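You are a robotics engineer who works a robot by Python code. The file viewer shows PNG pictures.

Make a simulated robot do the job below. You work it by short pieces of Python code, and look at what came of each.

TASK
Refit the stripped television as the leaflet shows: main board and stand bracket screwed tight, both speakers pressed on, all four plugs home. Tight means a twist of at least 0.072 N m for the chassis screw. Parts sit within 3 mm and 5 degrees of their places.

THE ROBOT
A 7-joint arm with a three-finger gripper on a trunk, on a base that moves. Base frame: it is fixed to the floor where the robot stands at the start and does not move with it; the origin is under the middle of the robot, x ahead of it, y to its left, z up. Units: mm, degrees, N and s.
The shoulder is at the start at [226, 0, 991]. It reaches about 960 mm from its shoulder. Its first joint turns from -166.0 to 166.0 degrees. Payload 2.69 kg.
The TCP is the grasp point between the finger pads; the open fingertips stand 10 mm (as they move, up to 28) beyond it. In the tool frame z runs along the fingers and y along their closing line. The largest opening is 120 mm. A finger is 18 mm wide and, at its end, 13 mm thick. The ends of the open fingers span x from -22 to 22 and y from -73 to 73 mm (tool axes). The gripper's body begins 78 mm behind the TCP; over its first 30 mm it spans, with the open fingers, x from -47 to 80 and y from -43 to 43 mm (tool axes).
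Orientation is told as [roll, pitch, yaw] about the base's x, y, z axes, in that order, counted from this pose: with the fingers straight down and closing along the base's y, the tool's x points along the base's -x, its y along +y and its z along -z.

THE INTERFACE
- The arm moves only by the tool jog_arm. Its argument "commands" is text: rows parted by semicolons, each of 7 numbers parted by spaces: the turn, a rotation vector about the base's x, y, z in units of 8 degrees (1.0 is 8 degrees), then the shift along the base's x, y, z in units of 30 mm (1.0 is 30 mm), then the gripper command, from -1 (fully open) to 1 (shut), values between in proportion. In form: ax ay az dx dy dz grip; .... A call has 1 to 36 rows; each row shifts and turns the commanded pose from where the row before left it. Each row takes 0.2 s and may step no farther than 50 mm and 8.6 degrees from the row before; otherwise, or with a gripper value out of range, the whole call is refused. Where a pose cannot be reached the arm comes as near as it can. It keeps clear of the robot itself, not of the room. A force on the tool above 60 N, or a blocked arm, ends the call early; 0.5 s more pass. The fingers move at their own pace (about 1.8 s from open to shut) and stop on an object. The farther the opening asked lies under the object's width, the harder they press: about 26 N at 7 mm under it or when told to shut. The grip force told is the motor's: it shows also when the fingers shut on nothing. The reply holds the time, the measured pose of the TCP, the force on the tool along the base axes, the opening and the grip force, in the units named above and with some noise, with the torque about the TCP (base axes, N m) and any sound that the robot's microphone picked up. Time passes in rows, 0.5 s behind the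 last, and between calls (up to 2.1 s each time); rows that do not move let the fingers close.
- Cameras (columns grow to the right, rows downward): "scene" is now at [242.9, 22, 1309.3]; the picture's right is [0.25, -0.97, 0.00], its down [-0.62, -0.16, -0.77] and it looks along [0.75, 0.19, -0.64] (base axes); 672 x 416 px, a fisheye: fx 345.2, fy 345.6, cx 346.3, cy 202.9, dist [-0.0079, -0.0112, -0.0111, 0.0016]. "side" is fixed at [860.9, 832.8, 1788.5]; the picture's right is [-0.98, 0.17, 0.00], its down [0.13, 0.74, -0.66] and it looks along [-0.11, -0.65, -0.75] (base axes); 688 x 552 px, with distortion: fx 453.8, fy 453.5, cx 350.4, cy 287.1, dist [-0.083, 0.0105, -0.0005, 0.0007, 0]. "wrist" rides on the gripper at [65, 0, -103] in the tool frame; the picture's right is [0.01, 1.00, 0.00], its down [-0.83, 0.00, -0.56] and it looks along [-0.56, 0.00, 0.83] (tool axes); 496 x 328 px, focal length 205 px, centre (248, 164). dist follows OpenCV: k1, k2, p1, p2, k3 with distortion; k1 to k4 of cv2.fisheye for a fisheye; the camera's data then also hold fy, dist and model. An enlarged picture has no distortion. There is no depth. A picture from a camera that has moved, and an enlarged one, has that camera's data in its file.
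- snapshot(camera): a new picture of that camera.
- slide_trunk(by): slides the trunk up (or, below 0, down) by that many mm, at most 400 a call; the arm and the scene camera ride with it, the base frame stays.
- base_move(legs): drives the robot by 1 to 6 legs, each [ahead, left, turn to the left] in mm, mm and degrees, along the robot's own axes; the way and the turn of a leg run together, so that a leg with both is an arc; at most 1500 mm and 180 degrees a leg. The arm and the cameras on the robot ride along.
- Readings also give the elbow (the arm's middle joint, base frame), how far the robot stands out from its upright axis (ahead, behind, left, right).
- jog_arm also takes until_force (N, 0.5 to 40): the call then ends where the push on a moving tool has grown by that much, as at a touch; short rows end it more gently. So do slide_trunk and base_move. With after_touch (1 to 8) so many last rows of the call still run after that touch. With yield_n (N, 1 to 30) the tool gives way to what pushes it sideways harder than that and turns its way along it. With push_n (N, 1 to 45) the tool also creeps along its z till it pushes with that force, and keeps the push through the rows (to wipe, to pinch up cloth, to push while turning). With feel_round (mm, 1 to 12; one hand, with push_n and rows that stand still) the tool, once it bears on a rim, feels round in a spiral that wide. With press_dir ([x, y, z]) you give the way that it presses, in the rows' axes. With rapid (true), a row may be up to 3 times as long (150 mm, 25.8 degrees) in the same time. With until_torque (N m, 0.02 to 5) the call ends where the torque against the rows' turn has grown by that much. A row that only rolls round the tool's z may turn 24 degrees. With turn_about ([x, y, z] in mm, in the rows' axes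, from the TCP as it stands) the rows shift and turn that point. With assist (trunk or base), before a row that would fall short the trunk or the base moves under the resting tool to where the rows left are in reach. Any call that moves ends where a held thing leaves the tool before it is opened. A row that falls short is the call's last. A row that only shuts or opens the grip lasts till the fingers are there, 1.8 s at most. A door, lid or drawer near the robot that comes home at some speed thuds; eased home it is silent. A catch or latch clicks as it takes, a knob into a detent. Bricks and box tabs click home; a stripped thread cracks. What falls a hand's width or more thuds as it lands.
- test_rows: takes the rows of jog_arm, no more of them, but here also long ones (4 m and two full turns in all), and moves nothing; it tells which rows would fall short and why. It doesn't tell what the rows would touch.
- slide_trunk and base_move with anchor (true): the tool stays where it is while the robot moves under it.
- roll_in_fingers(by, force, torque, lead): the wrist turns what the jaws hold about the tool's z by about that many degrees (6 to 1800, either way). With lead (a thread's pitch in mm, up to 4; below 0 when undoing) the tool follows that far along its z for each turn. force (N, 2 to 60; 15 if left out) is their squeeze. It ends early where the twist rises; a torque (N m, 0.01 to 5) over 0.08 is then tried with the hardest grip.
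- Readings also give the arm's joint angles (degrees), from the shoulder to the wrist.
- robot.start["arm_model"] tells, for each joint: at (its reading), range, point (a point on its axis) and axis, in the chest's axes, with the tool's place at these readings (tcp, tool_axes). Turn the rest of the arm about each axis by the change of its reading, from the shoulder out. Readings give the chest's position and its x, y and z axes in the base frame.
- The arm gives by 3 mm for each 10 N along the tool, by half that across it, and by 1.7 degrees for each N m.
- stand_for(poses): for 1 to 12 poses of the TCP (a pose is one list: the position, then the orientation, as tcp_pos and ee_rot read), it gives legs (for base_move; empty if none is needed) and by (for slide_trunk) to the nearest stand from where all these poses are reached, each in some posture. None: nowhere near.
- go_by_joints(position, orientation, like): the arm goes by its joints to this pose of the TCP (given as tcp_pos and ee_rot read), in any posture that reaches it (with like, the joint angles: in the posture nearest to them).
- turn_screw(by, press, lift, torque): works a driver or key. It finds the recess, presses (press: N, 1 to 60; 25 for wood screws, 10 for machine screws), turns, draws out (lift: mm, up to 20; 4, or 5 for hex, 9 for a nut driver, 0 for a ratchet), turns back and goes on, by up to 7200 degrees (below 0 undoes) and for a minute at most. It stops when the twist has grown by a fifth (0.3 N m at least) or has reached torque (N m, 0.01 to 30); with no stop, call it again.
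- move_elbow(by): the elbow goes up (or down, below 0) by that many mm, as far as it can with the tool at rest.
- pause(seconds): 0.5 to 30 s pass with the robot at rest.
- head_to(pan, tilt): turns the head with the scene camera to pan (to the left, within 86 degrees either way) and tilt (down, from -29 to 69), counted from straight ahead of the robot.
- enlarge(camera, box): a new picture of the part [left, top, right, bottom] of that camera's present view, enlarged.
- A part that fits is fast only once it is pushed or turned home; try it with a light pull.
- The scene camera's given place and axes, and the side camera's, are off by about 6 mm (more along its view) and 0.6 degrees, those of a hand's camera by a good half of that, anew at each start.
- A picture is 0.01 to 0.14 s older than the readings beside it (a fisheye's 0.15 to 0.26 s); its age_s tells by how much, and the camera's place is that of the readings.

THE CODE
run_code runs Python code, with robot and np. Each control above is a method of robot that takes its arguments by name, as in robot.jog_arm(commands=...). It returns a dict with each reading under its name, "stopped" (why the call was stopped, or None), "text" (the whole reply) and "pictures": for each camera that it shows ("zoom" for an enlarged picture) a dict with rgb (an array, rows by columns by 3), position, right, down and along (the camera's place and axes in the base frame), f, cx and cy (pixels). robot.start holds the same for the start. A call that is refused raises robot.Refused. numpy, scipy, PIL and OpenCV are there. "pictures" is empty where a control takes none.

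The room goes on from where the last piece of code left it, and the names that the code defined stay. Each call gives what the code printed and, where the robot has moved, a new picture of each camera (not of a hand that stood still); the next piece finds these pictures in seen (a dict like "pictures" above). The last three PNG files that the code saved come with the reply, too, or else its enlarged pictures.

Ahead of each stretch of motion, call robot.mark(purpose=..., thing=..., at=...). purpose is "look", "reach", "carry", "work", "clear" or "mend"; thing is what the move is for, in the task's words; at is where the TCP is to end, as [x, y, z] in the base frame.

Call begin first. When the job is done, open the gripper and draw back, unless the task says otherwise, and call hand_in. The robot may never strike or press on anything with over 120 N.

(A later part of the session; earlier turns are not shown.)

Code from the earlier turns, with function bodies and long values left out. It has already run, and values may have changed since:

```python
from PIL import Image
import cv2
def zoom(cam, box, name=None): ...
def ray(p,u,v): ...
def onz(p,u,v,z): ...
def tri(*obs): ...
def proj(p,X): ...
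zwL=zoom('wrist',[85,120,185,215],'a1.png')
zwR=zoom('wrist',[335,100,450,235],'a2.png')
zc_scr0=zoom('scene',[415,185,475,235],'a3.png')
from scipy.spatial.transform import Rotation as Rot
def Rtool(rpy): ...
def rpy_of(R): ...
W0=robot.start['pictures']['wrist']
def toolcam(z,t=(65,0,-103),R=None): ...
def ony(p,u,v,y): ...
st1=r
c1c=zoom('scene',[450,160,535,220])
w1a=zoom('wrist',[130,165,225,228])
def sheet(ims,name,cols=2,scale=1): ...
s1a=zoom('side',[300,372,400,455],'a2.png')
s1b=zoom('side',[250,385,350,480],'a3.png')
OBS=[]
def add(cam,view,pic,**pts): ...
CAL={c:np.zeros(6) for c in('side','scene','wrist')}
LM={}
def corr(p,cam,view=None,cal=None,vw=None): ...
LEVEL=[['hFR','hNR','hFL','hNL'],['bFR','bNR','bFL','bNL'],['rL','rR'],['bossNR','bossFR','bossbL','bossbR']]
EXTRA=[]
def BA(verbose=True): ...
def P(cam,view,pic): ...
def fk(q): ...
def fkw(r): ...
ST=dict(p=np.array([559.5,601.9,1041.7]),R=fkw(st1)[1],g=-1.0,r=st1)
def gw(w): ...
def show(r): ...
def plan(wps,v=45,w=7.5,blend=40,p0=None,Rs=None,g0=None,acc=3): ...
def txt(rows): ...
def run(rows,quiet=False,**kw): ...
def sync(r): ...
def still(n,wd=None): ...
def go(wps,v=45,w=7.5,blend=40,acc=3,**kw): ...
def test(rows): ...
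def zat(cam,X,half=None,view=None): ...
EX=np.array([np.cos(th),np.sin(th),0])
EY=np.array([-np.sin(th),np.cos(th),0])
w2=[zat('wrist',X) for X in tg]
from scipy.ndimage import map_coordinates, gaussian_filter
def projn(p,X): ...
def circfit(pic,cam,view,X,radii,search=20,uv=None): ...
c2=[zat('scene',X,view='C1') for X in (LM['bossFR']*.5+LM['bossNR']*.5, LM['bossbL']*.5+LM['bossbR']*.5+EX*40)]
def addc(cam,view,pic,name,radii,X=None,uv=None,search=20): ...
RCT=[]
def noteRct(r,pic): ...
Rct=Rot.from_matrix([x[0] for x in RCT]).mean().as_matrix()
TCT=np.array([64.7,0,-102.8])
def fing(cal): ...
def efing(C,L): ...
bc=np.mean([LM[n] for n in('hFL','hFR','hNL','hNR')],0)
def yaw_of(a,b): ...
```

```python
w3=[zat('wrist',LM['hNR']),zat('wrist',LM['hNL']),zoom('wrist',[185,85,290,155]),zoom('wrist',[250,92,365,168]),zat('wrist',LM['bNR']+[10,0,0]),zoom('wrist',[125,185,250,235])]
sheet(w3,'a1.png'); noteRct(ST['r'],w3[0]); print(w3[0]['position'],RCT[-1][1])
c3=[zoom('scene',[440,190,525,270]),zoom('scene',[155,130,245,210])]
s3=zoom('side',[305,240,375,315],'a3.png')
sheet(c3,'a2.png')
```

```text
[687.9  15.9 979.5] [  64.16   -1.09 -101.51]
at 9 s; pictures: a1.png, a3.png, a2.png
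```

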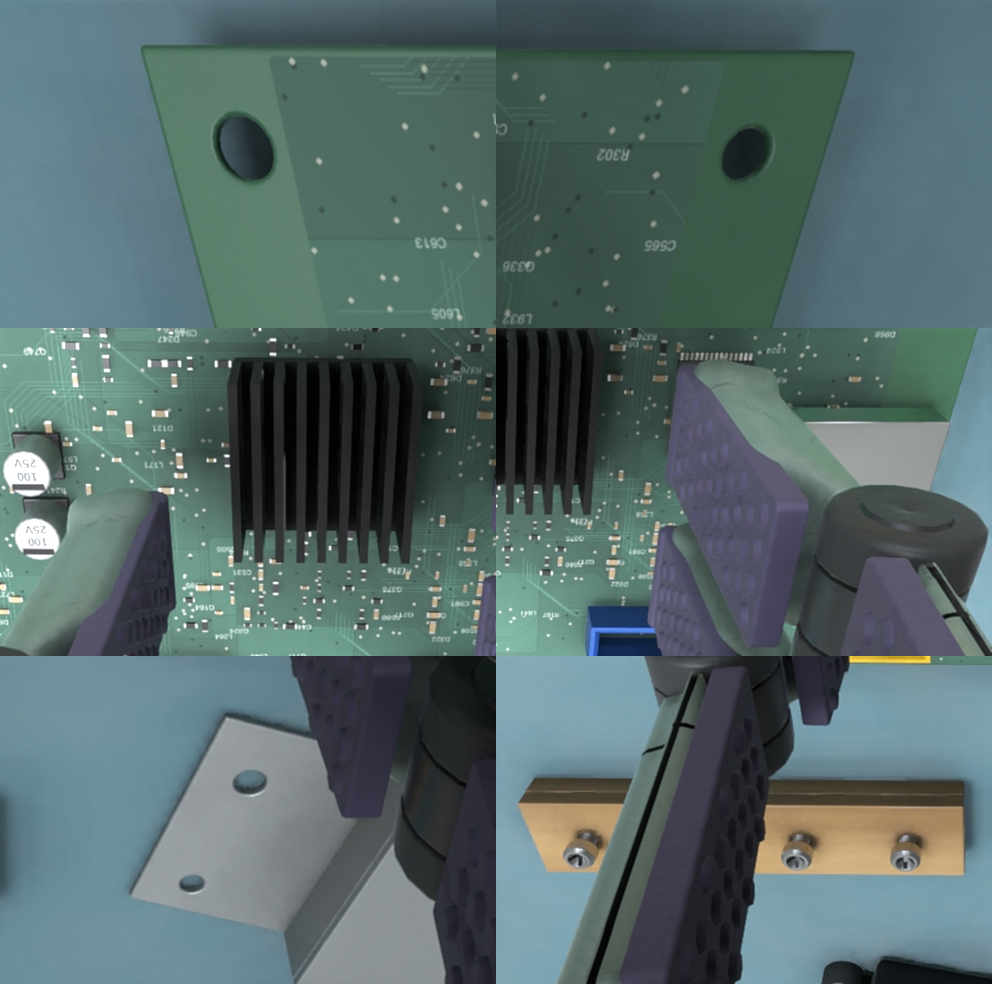

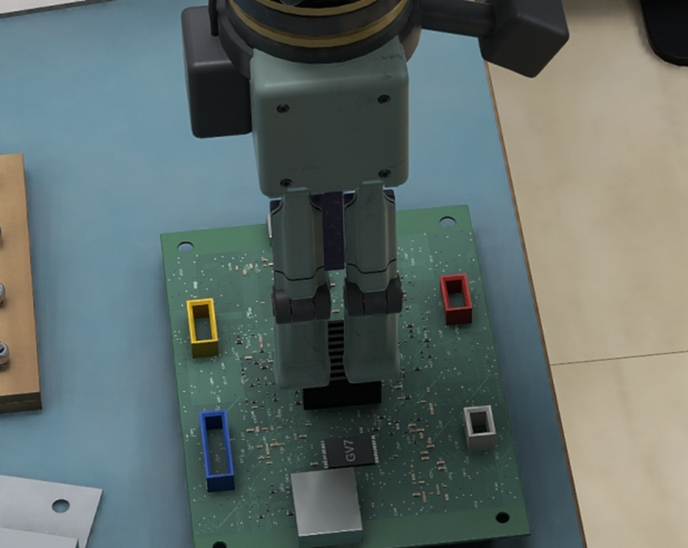

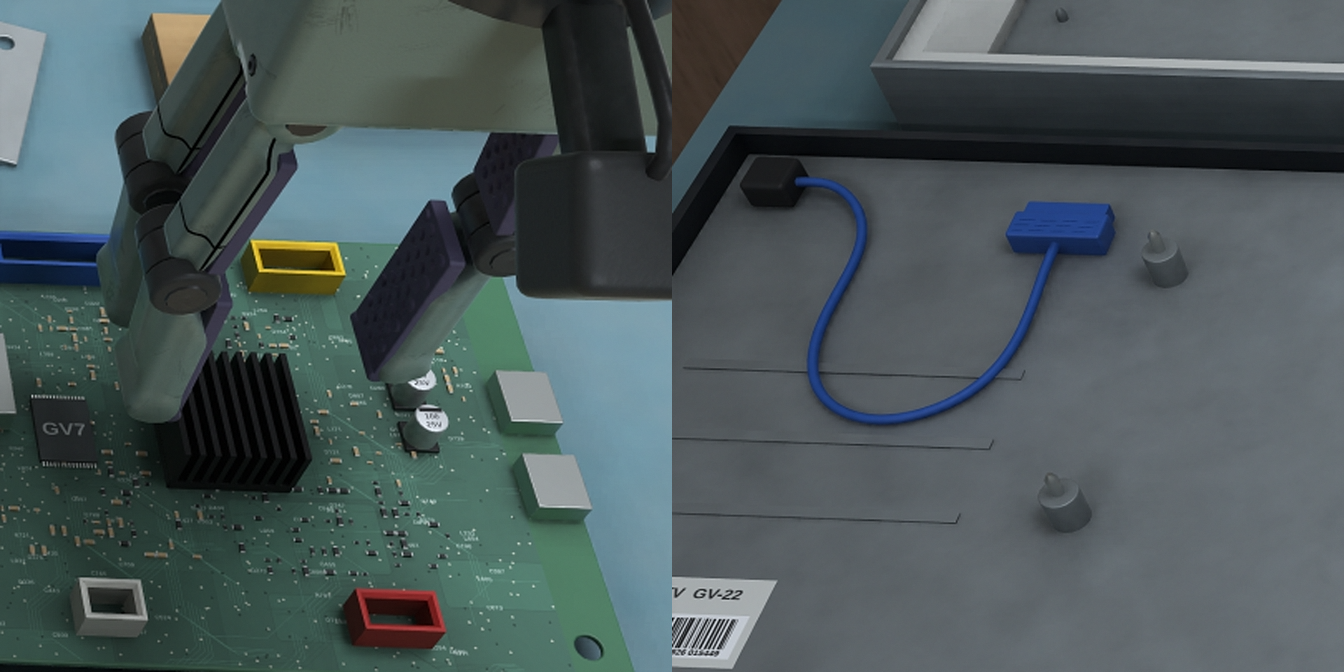

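```python
for rad in (2.4,2.5,2.6,2.7,2.8,2.9,3.0): print(rad,circfit(w3[1],'wrist','W3',LM['hNL'],rad,search=8,uv=(252,154)),'|',rad+.6,circfit(w3[0],'wrist','W3',LM['hNR'],rad+.6,search=8,uv=(244,148)))
add('wrist','W3',w3[0],hNR=(244,148.3)); add('wrist','W3',w3[1],hNL=(251.8,154)); add('wrist','W3',w3[4],bNR=(250,126),bFR=(192,228))
BA()
def tips(picL,uvL,picR,uvR,w):
    L=[ony(corr(toolcam(picL,TCT),'wrist'),*uv,-w/2) for uv in uvL]; R=[ony(corr(toolcam(picR,TCT),'wrist'),*uv,w/2) for uv in uvR]
    print(np.array(L),np.array(R))
tips(w3[2],[(167,168),(176,278)],w3[3],[(181,38),(172,159),(164,200),(153,287)],45.8)
pw=P('wrist','W3',w3[2]); pc=P('scene','C3',c3[0])
X=tri((pw,167,168),(pc,368,378)); print('tipL near',X, ST['R'].T@(X[0]-ST['p']))
X=tri((pw,176,278),(pc,351,316)); print('tipL far',X, ST['R'].T@(X[0]-ST['p']))
for uv,uv2 in [((233,235),(286,353)),((228,47),(311,456))]: print('hs',tri((pw,*uv),(pc,*uv2)))
for uv in [(233,235),(228,47),(420,49),(410,234)]: print(onz(pw,*uv,828))
```

```text
2.4 (array([248.08, 154.19]), np.float64(3.3829816270026973)) | 3.0 (array([247.34, 148.75]), np.float64(4.4724092951296335))
2.5 (array([249.46, 154.94]), np.float64(3.529084600221344)) | 3.1 (array([248.59, 148.75]), np.float64(4.132765254486167))
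2.6 (array([250.58, 154.82]), np.float64(3.6645788160579196)) | 3.2 (array([243.84, 148.5 ]), np.float64(4.431763979942231))
2.7 (array([251.33, 153.69]), np.float64(3.641472674900135)) | 3.3000000000000003 (array([243.47, 147.38]), np.float64(4.740848381143989))
2.8 (array([250.83, 152.82]), np.float64(3.313113443382587)) | 3.4 (array([243.84, 147.  ]), np.float64(4.591186610680017))
2.9 (array([249.58, 153.44]), np.float64(2.9934900612816806)) | 3.5 (array([245.09, 148.5 ]), np.float64(4.449781107754906))
3.0 (array([248.96, 153.94]), np.float64(2.441640953052575)) | 3.6 (array([245.34, 149.  ]), np.float64(3.9264612026535537))
rms px 0.485184749796877
side [-7.6   1.77 -0.91 -0.27  0.29 -0.08] +- [2.64 2.91 2.08 0.13 0.12 0.1 ]
scene [ 4.16 -2.67  0.29  0.33  0.49  0.11] +- [1.26 1.41 1.33 0.1  0.11 0.08]
wrist [-4.06  2.78  5.27  0.08 -0.33 -0.09] +- [0.34 0.81 1.13 0.1  0.08 0.08]
C0 [ 0.04 -0.19  0.27  0.02 -0.   -0.05]
C1 [ 0.1   0.15 -0.18 -0.   -0.04  0.07]
C2 [-0.12  0.   -0.07 -0.01  0.05 -0.02]
S [ 0.  0. -0.  0.  0. -0.]
W1 [ 0.3   0.2   0.27 -0.01 -0.04  0.02]
W2 [-0.62 -0.3  -0.1   0.01  0.03 -0.05]
W3 [ 0.22  0.12 -0.18  0.    0.01  0.02]
bFL [919.16 114.12 799.21] [0.74 0.6  1.45]
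bFR [890.88  36.85 799.2 ] [0.73 0.61 1.45]
bNL [890.93 124.35 799.23] [0.7  0.58 1.45]
bNR [862.67  47.17 799.19] [0.69 0.58 1.45]
bossFR [958.66 332.31 824.38] [0.8  0.6  1.46]
bossNR [852.95 337.22 824.48] [0.63 0.52 1.46]
bossbL [750.89 459.32 824.35] [0.58 0.5  1.46]
bossbR [747.05 377.52 824.36] [0.55 0.48 1.46]
hFL [806.62  86.19 811.27] [0.65 0.58 1.42]
hFR [799.64 -66.01 811.28] [0.75 0.7  1.43]
hNL [700.87  91.08 811.31] [0.54 0.54 1.42]
hNR [693.78 -60.93 811.29] [0.63 0.65 1.42]
pinFL [965.68 484.46 824.36] [0.91 0.66 1.46]
pinNL [859.77 489.42 824.44] [0.72 0.58 1.46]
pinbL [780.62 457.91 824.34] [0.61 0.52 1.46]
pinbR [776.96 376.18 824.35] [0.56 0.49 1.46]
rL [994.15  47.88 805.74] [0.86 0.71 1.5 ]
rR [959.73 -52.62 805.77] [0.88 0.77 1.5 ]
[[  8.36 -22.9   28.1 ]
 [ -9.42 -22.9   28.66]] [[ 21.54  22.9   28.66]
 [  4.42  22.9   24.59]
 [ -3.54  22.9   26.72]
 [-20.03  22.9   26.99]]
tipL near (array([742.62,  -9.01, 852.04]), [0.15, 0.15]) [  7.85 -22.37  25.96]
tipL far (array([759.64,  -9.69, 852.27]), [0.23, 0.23]) [ -9.19 -22.3   25.73]
hs (array([764.34,  -3.12, 828.81]), [0.26, 0.26])
hs (array([732.85,  -0.56, 831.85]), [1.03, 1.03])
[764.46  -3.28 828.  ]
[733.04  -1.51 828.  ]
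[734.55  27.67 828.  ]
[765.48  26.84 828.  ]
at 9 s; pictures: none, as the robot has not moved
```

```python
robot.mark(purpose="reach", thing="main board", at=[750,12.5,843])
r=run(plan([([749.6,12.4,843],None,None)],v=14,acc=2)+still(1,21))
w4=[zat('wrist',LM['hNR']),zat('wrist',LM['hNL']),zoom('wrist',[195,85,315,165]),zoom('wrist',[100,130,230,215])]
sheet(w4,'a1.png'); noteRct(ST['r'],w4[0]); print(w4[0]['position'],RCT[-1][1])
```

```text
t 11.0 tcp [750.0, 11.9, 843.8] [-0.2, -0.1, -2.7] fk [749.96  13.2  844.42] [-0.2  -0.07 -2.68] cmd [749.6  12.4 843. ] [-0.   0.  -2.5] 
  F [-0.3, 0.4, -0.4] T [0.04, 0.06, -0.02] w 30.1 gf 23.0 q [101.2, 95.2, -77.4, 128.8, -78.2, 96.5, -148.5] elbow [420.6, -128.0, 1031.5] stop: None
  >> joints allow a turn about the tool's z of: [160.0, -20.0]
[684.   16.6 945.4] [  65.97    1.23 -101.72]
at 11 s; pictures: scene, wrist, side, a1.png
```

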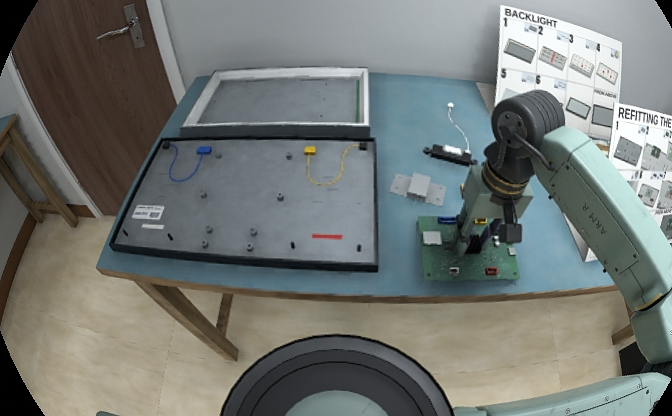

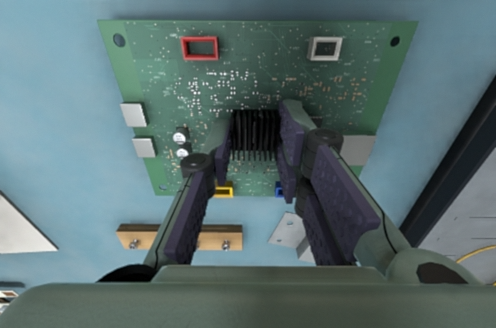

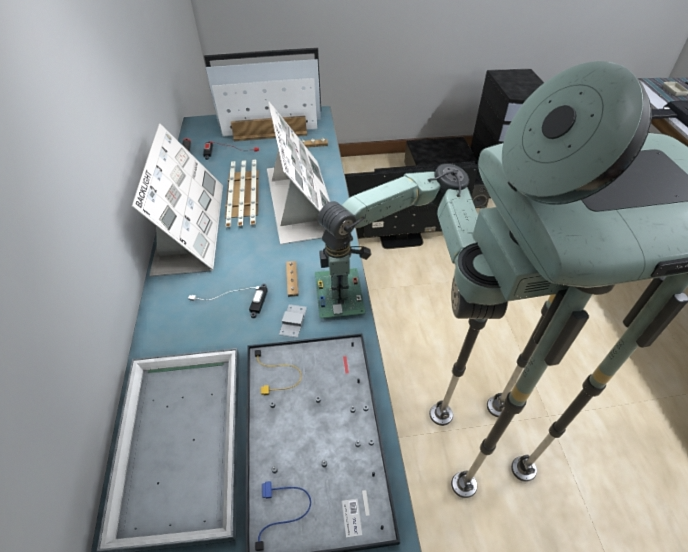

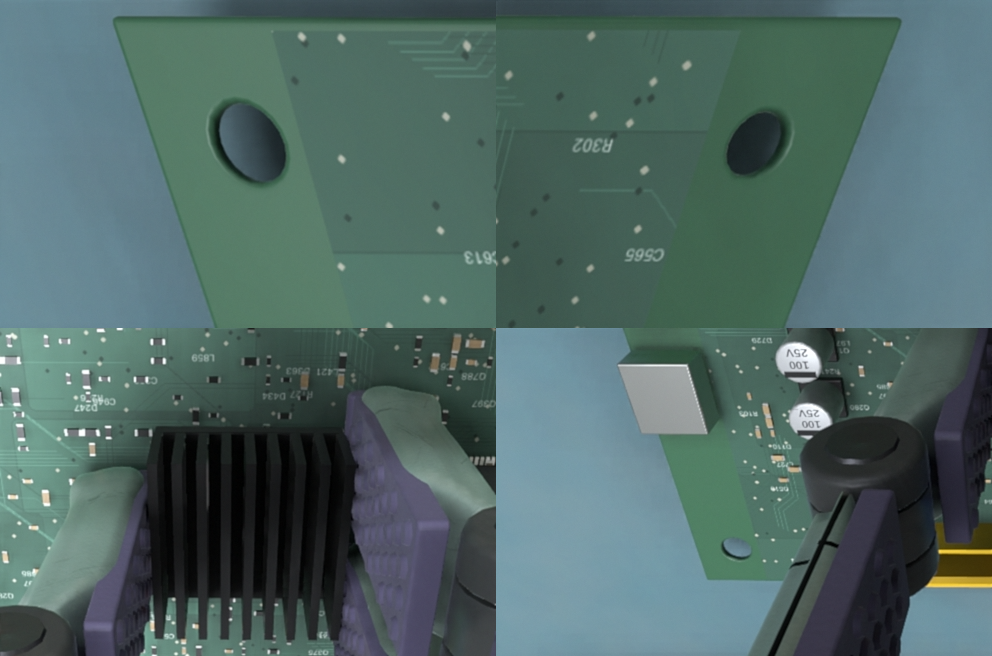

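```python
pw=P('wrist','W4',w4[0]); print(onz(pw,247.5,142.5,811.3),onz(P('wrist','W4',w4[1]),262.5,143.5,811.3),onz(P('wrist','W4',w4[3]),239.5,222,811.3))
tc=np.mean([LM[n] for n in('bossFR','bossNR','pinFL','pinNL')],0); bc=np.mean([LM[n] for n in('hFL','hFR','hNL','hNR')],0)
tgt=ST['p']+(tc-bc); tgt[2]=870.5; print(tgt)
robot.mark(purpose="carry", thing="main board", at=[float(tgt[0]),float(tgt[1]),858])
r=go([(ST['p']+[0,0,65],None,None),([tgt[0],tgt[1],915],None,None),(tgt,None,None)],v=32,blend=35)
w5=[zoom('wrist',[77,14,159,68]),zoom('wrist',[353,15,435,69]),zoom('wrist',[100,130,230,215]),zoom('wrist',[195,85,315,165])]
sheet(w5,'a1.png'); noteRct(ST['r'],w5[0]); print(w5[0]['position'],RCT[-1][1])
s5=zat('side',(LM['pinFL']+LM['pinNL'])/2); Image.fromarray(s5['rgb']).save('a2.png')
```

```text
[691.84 -60.34 811.3 ] [699.23  91.64 811.3 ] [797.79 -65.48 811.3 ]
[908.64 410.67 870.5 ]
t 15.2 tcp [907.7, 410.9, 870.2] [-0.2, -0.1, -2.7] fk [908.75 410.39 871.29] [-0.17 -0.13 -2.76] cmd [908.64 410.67 870.5 ] [ 0.  -0.  -2.5] 
  F [0.6, -0.2, -1.5] T [-0.01, 0.0, 0.05] w 30.1 gf 23.0 q [31.9, 107.5, -86.7, 103.7, -72.4, 89.1, -105.1] elbow [766.8, 77.7, 1103.3] stop: None
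  >> joints allow a turn about the tool's z of: [280.0, -70.0]
[843.2 414.1 971.7] [  64.4    -0.2  -101.61]
at 15 s; pictures: scene, wrist, side, a1.png, a2.png
```

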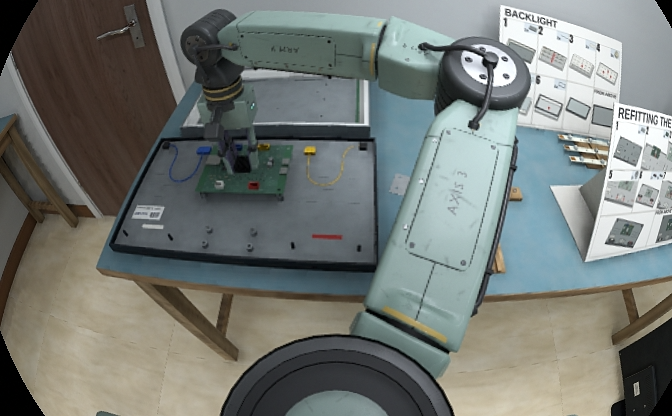

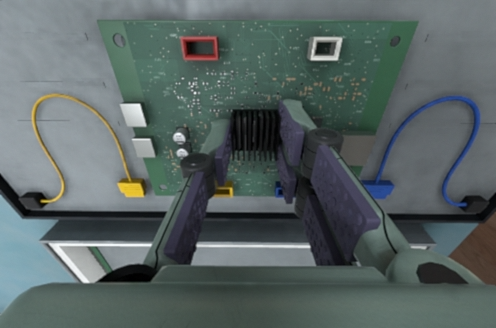

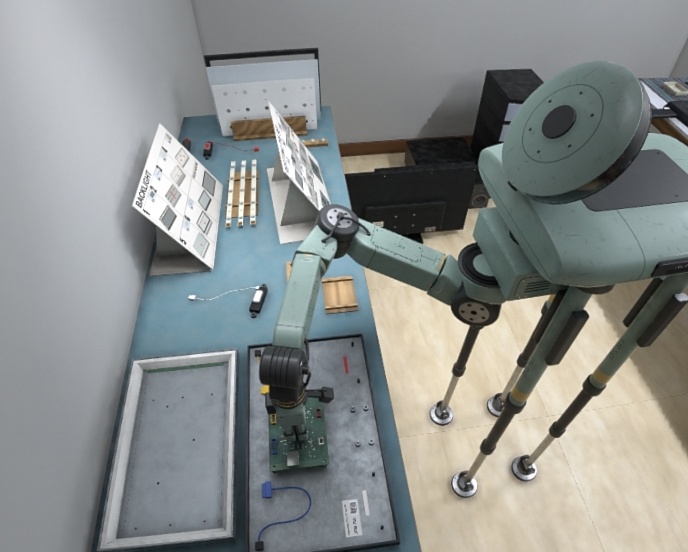

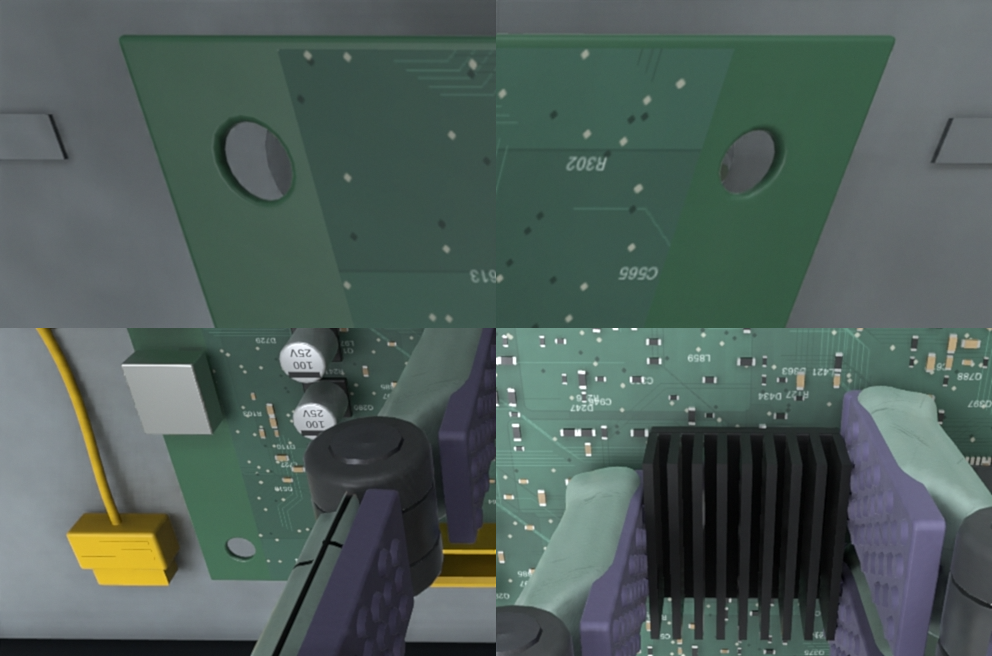

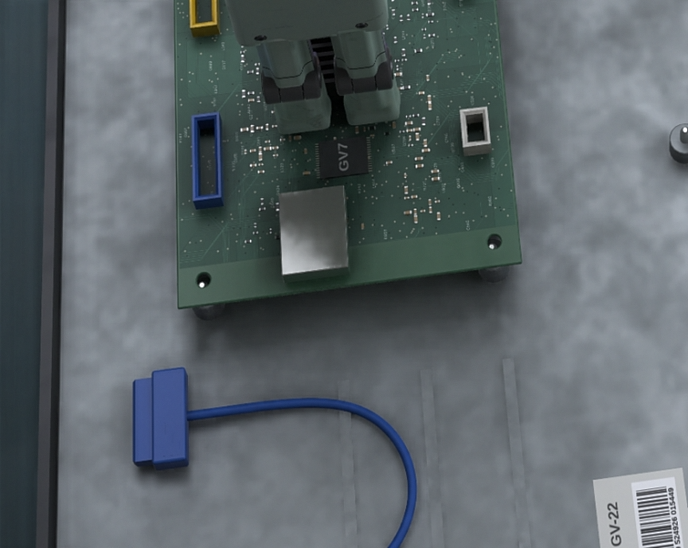

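```python
def crop(pic,uv,h=30,s=8,marks=(),cam=None,view=None):
    u,v=uv; u0,v0=int(round(u))-h,int(round(v))-h
    im=Image.fromarray(pic['rgb']).crop((u0,v0,u0+2*h,v0+2*h)).resize((2*h*s,2*h*s),Image.BICUBIC); a=np.array(im)
    for m in marks:
        for q in np.atleast_2d(m): cv2.circle(a,(int((q[0]-u0)*s),int((q[1]-v0)*s)),1,(255,0,255),-1)
    return a
def circ(p,X,rad,n=24):
    a=np.linspace(0,2*np.pi,n,endpoint=False); return projn(p,np.array(X)+rad*np.c_[np.cos(a),np.sin(a),0*a])
c5=zat('scene',(LM['bossNR']+LM['pinNL'])/2+[20,0,10],view='C2')
ps=P('side','S',s5); pc=P('scene','C2',dict(c5,position=c2[0]['position'],right=c2[0]['right'],down=c2[0]['down'],along=c2[0]['along']))
ims=[]
for p,n,rad in [(ps,'pinFL',2.6),(ps,'pinNL',2.6),(pc,'pinNL',2.6),(pc,'bossNR',3.3)]:
    X=LM[n].copy(); X[2]=838.6
    ims.append(crop(p,projn(p,X)[0]+[0,10],h=36,s=7,marks=[circ(p,X,rad),circ(p,LM[n]-[0,0,10],6)]))
sheet(ims,'a1.png')
print(onz(ps,203.5,279.5,838.6)-LM['pinFL'],onz(ps,494.5,241,838.6)-LM['pinNL'])
```

```text
[-1.44  0.45 14.24] [-1.59  0.05 14.16]
at 15 s; pictures: a1.png
```

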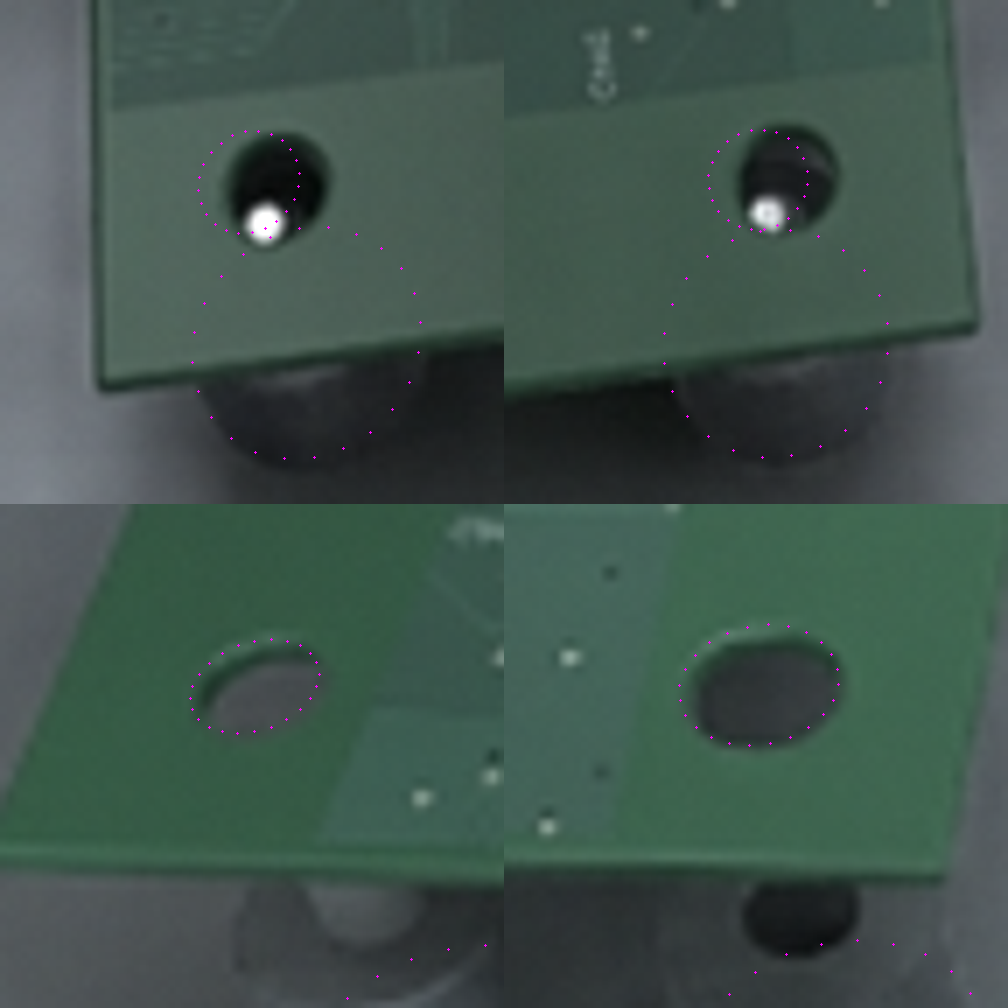

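```python
print(c5['position'],c2[0]['position'],c3[0]['position'],np.round(c5['along'],4).tolist(),np.round(c2[0]['along'],4).tolist())
p=ST['p'].copy()
def steps(d,n,g=None,rot=(0,0,0)): return [np.r_[np.array(rot,float)/8/n,np.array(d,float)/30/n,ST['g'] if g is None else gw(g)] for _ in range(n)]
r=run(steps([1.5,-0.2,-2.5],1)+steps([0,0,-12],8),until_force=4)
w6=[zoom('wrist',[77,14,159,68]),zoom('wrist',[353,15,435,69]),zoom('wrist',[100,130,230,215]),zoom('wrist',[195,85,315,165])]
sheet(w6,'a1.png'); noteRct(ST['r'],w6[0]); print(w6[0]['position'],RCT[-1][1])
s6=zat('side',(LM['pinFL']+LM['pinNL'])/2); Image.fromarray(s6['rgb']).save('a2.png')
```

```text
[ 464.8  229.7 1291.3] [ 464.6  229.7 1290.2] [ 464.6  229.7 1290.8] [0.6146, 0.0, -0.7888] [0.6148, 0.0, -0.7887]
t 17.7 tcp [909.4, 410.1, 859.5] [-0.2, -0.1, -2.7] fk [909.46 410.95 860.21] [-0.19 -0.11 -2.64] cmd [910.14 410.47 856.  ] [ 0.  -0.  -2.5] 
  F [-0.5, 0.3, 0.3] T [-0.03, 0.12, 0.01] w 30.1 gf 23.7 q [31.7, 106.7, -87.7, 104.0, -73.4, 88.3, -105.0] elbow [767.2, 75.5, 1096.3] stop: stopped in row 9: the force on the tool changed by as much as was asked; the commanded pose now lies on the row's line, as far along as the tool got
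  >> joints allow a turn about the tool's z of: [280.0, -70.0]
  >> stopped in row 9: the force on the tool changed by as much as was asked; the commanded pose now lies on the row's line, as far along as the tool got
[845.2 413.8 960.5] [  64.13    0.32 -101.11]
at 18 s; pictures: scene, wrist, side, a1.png, a2.png
```

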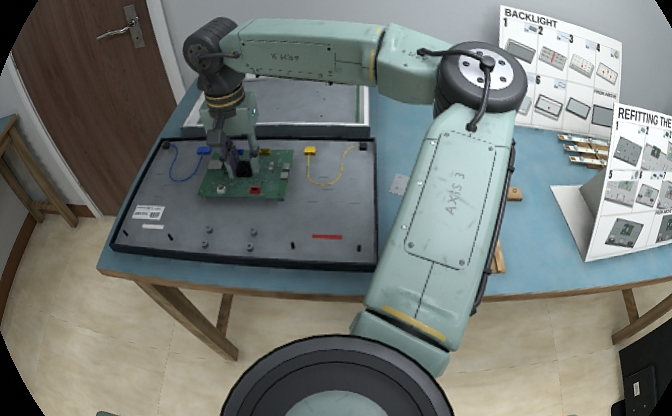

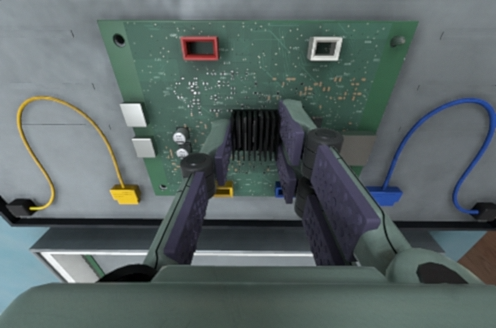

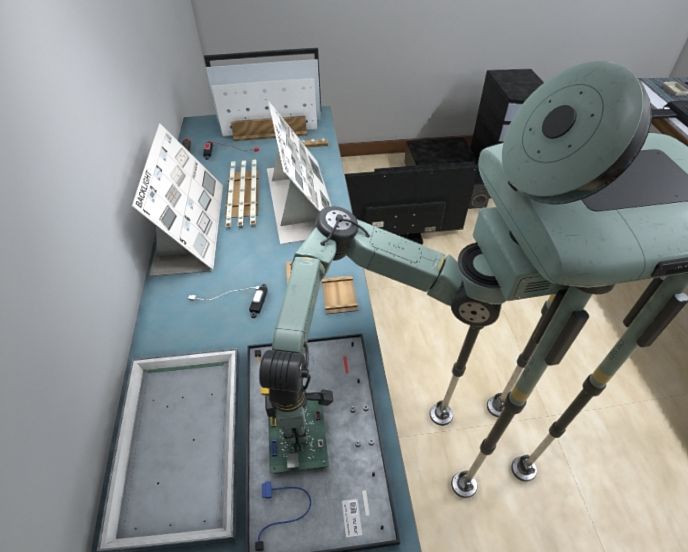

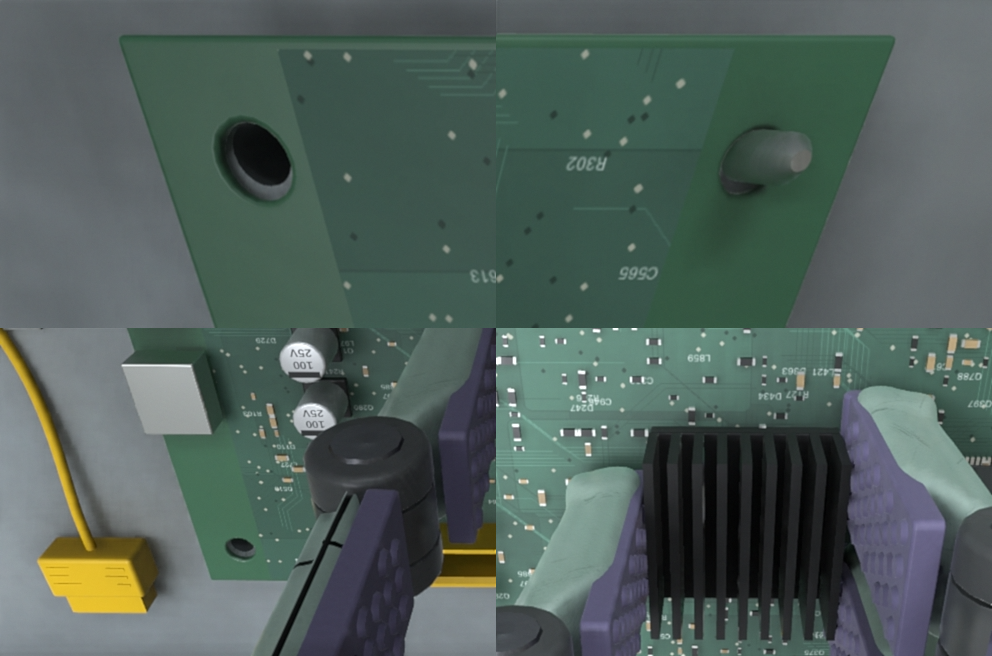

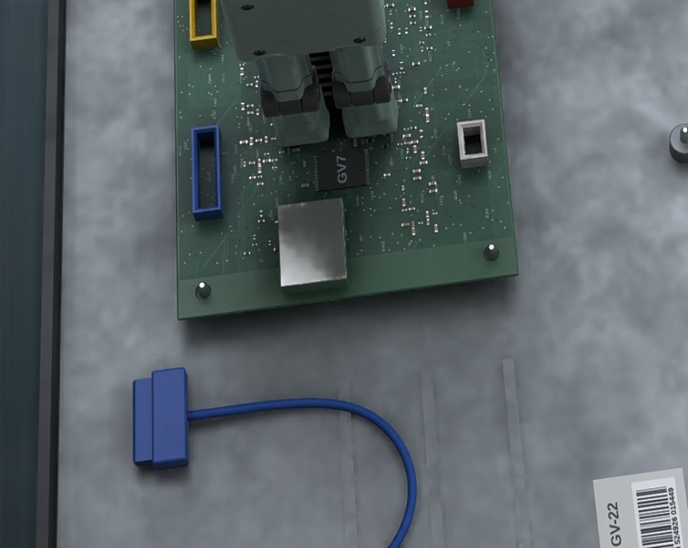

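```python
a=zoom('scene',[590,40,672,140]); b=zoom('side',[630,60,688,140]); sheet([a,b],'a1.png')
sf=zat('side',ST['p']+[0,25,-10],half=(28,22)); cf=zat('scene',ST['p']+[0,0,-5],half=(28,28),view='C2'); sheet([sf,cf],'a2.png')
pc=P('scene','C1',c1c); pw=P('wrist','W3',w3[5]); p0=P('scene','C0',zc_scr0)
Image.fromarray(c1c['rgb']).crop((60,280,610,480)).resize((1650,600),Image.BICUBIC).save('a3.png')
```

```text
at 18 s; pictures: a1.png, a2.png, a3.png
```

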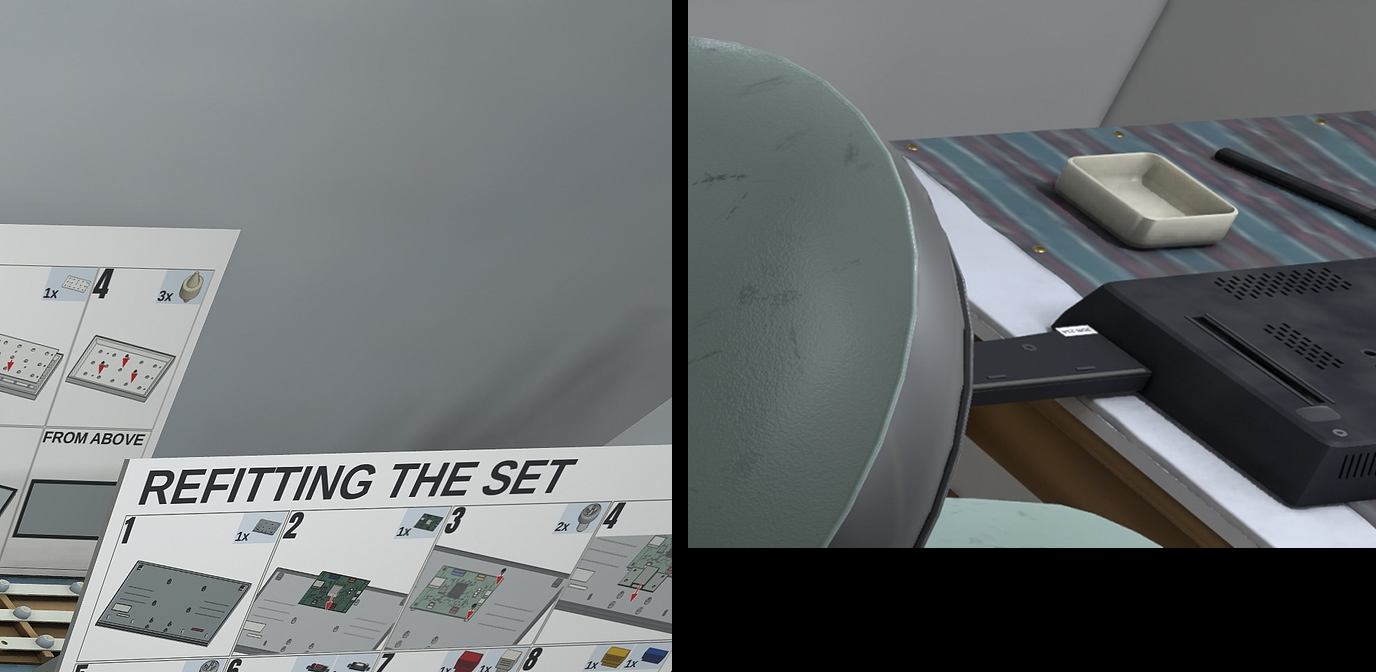

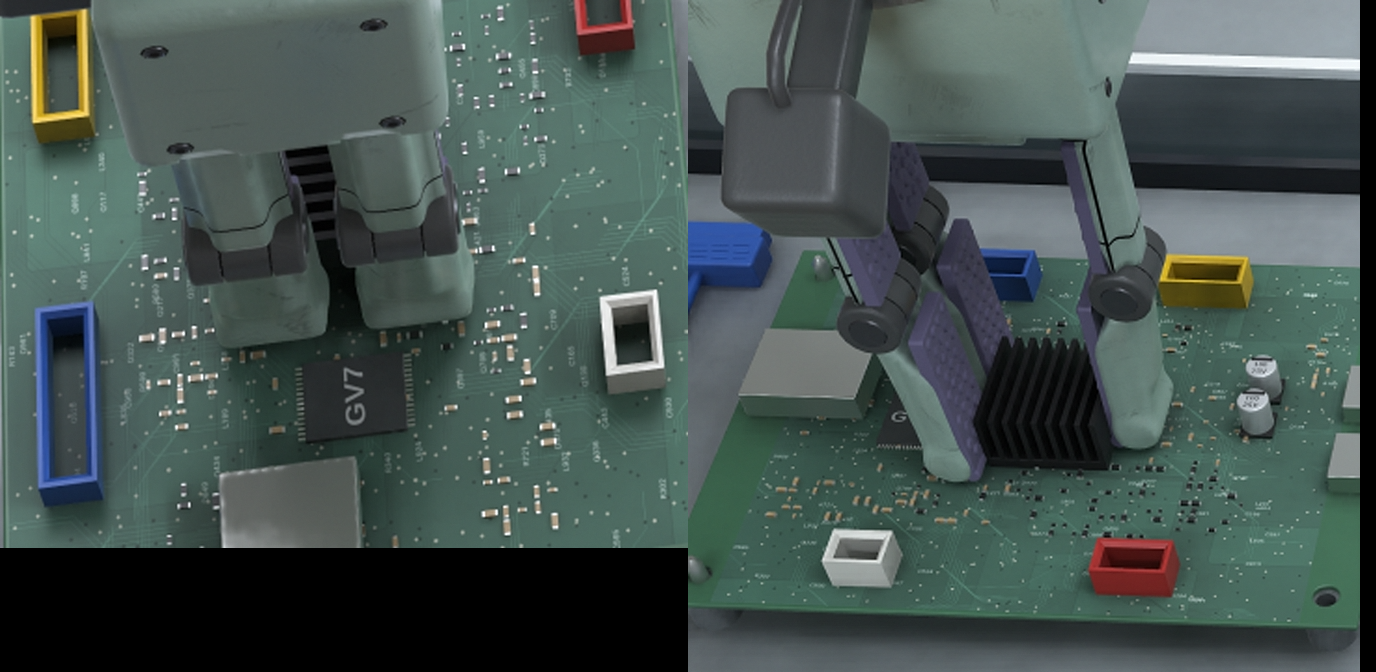

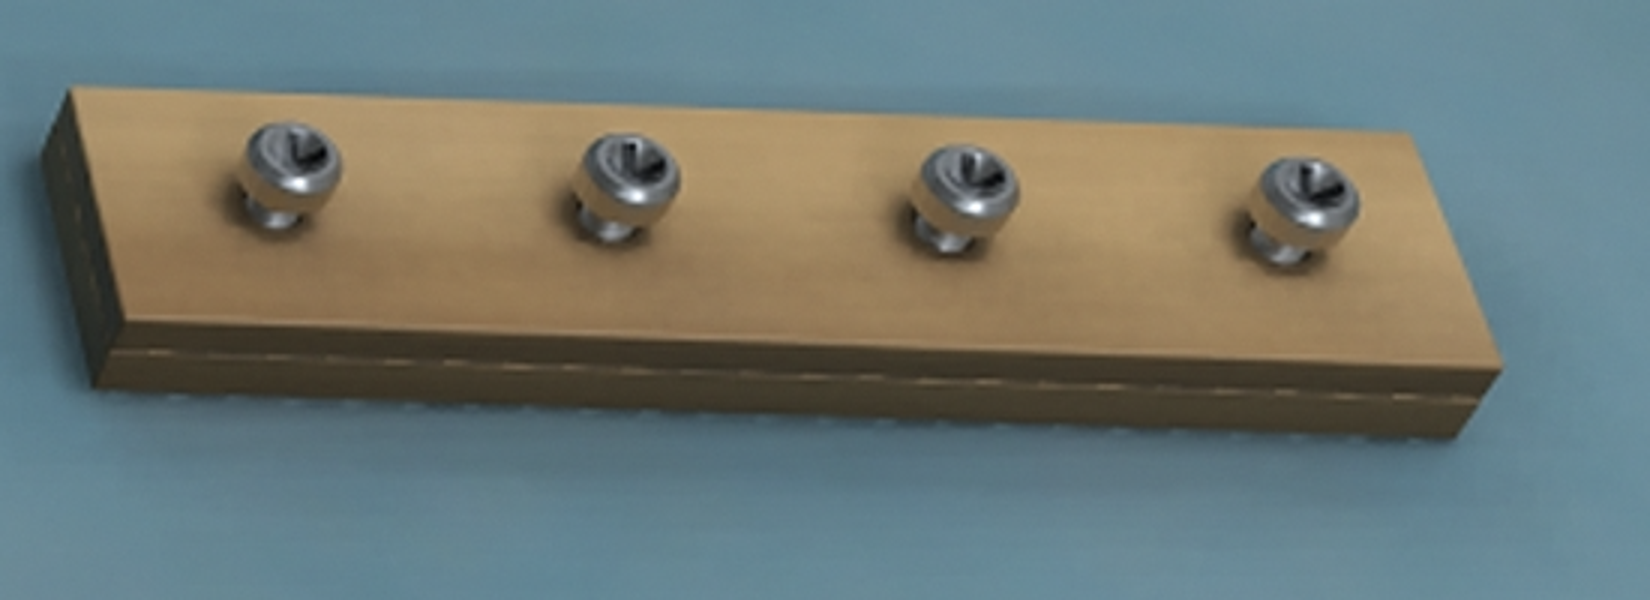

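```python
add('scene','C1',c1c,s1=(159,330.7),s2=(272,334),s3=(384.7,337.7),s4=(497.7,341.7))
add('wrist','W3',w3[5],s1=(410,205),s2=(300,204),s4=(83,201))
add('scene','C0',zc_scr0,s1=(185,279),s2=(290,298),s3=(397,316),s4=(506,335))
LEVEL.append(['s1','s2','s3','s4']); BA(False)
for n in('s1','s2','s3','s4'): print(n,LM[n])
Rg=Rtool([0,0,-2.6]); OFF=np.array([6.5,0,0])
hov=LM['s1']-Rg@OFF+[0,0,28+9]; print(hov)
robot.mark(purpose="carry", thing="main board", at=[909,410.5,859])
rows=steps([-0.5,0,-0.5],1)
r=run(rows+still(1,42),quiet=True)
robot.mark(purpose="reach", thing="chassis screw", at=[float(hov[0]),float(hov[1]),float(hov[2]-13)])
r=go([(ST['p']+[0,0,50],None,None),([hov[0],hov[1]+10,900],Rg,18),(hov,None,None)],v=40,blend=35)
w7=[zat('wrist',LM['s1']),zoom('wrist',[215,95,297,165]),zat('wrist',LM['s3']*.5+LM['s4']*.5),zat('wrist',LM['bNL']+[10,0,0])]
sheet(w7,'a1.png'); noteRct(ST['r'],w7[0]); print(w7[0]['position'],RCT[-1][1])
s7=zat('side',LM['s1']); c7=zat('scene',LM['s1']); sheet([s7,c7],'a2.png')
```

```text
s1 [879.08 -20.46 815.6 ]
s2 [877.66 -52.64 815.59]
s3 [876.46 -84.68 815.59]
s4 [ 874.82 -116.65  815.58]
[885.57 -20.75 852.6 ]
t 22.1 tcp [884.5, -22.4, 852.0] [0.0, 0.0, -2.7] fk [883.62 -22.51 850.34] [ 0.06  0.01 -2.5 ] cmd [885.57 -20.75 852.6 ] [ 0.   0.  -2.6] 
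  F [-0.8, 0.1, 0.1] T [-0.04, 0.03, -0.02] w 17.6 gf 0.0 q [82.2, 97.1, -81.8, 102.4, -81.2, 96.4, -156.3] elbow [538.6, -117.4, 1043.3] stop: None
  >> joints allow a turn about the tool's z of: [220.0, -10.0]
[819.8 -19.9 954.6] [  64.75   -0.55 -102.6 ]
at 22 s; pictures: scene, wrist, side, a1.png, a2.png
```

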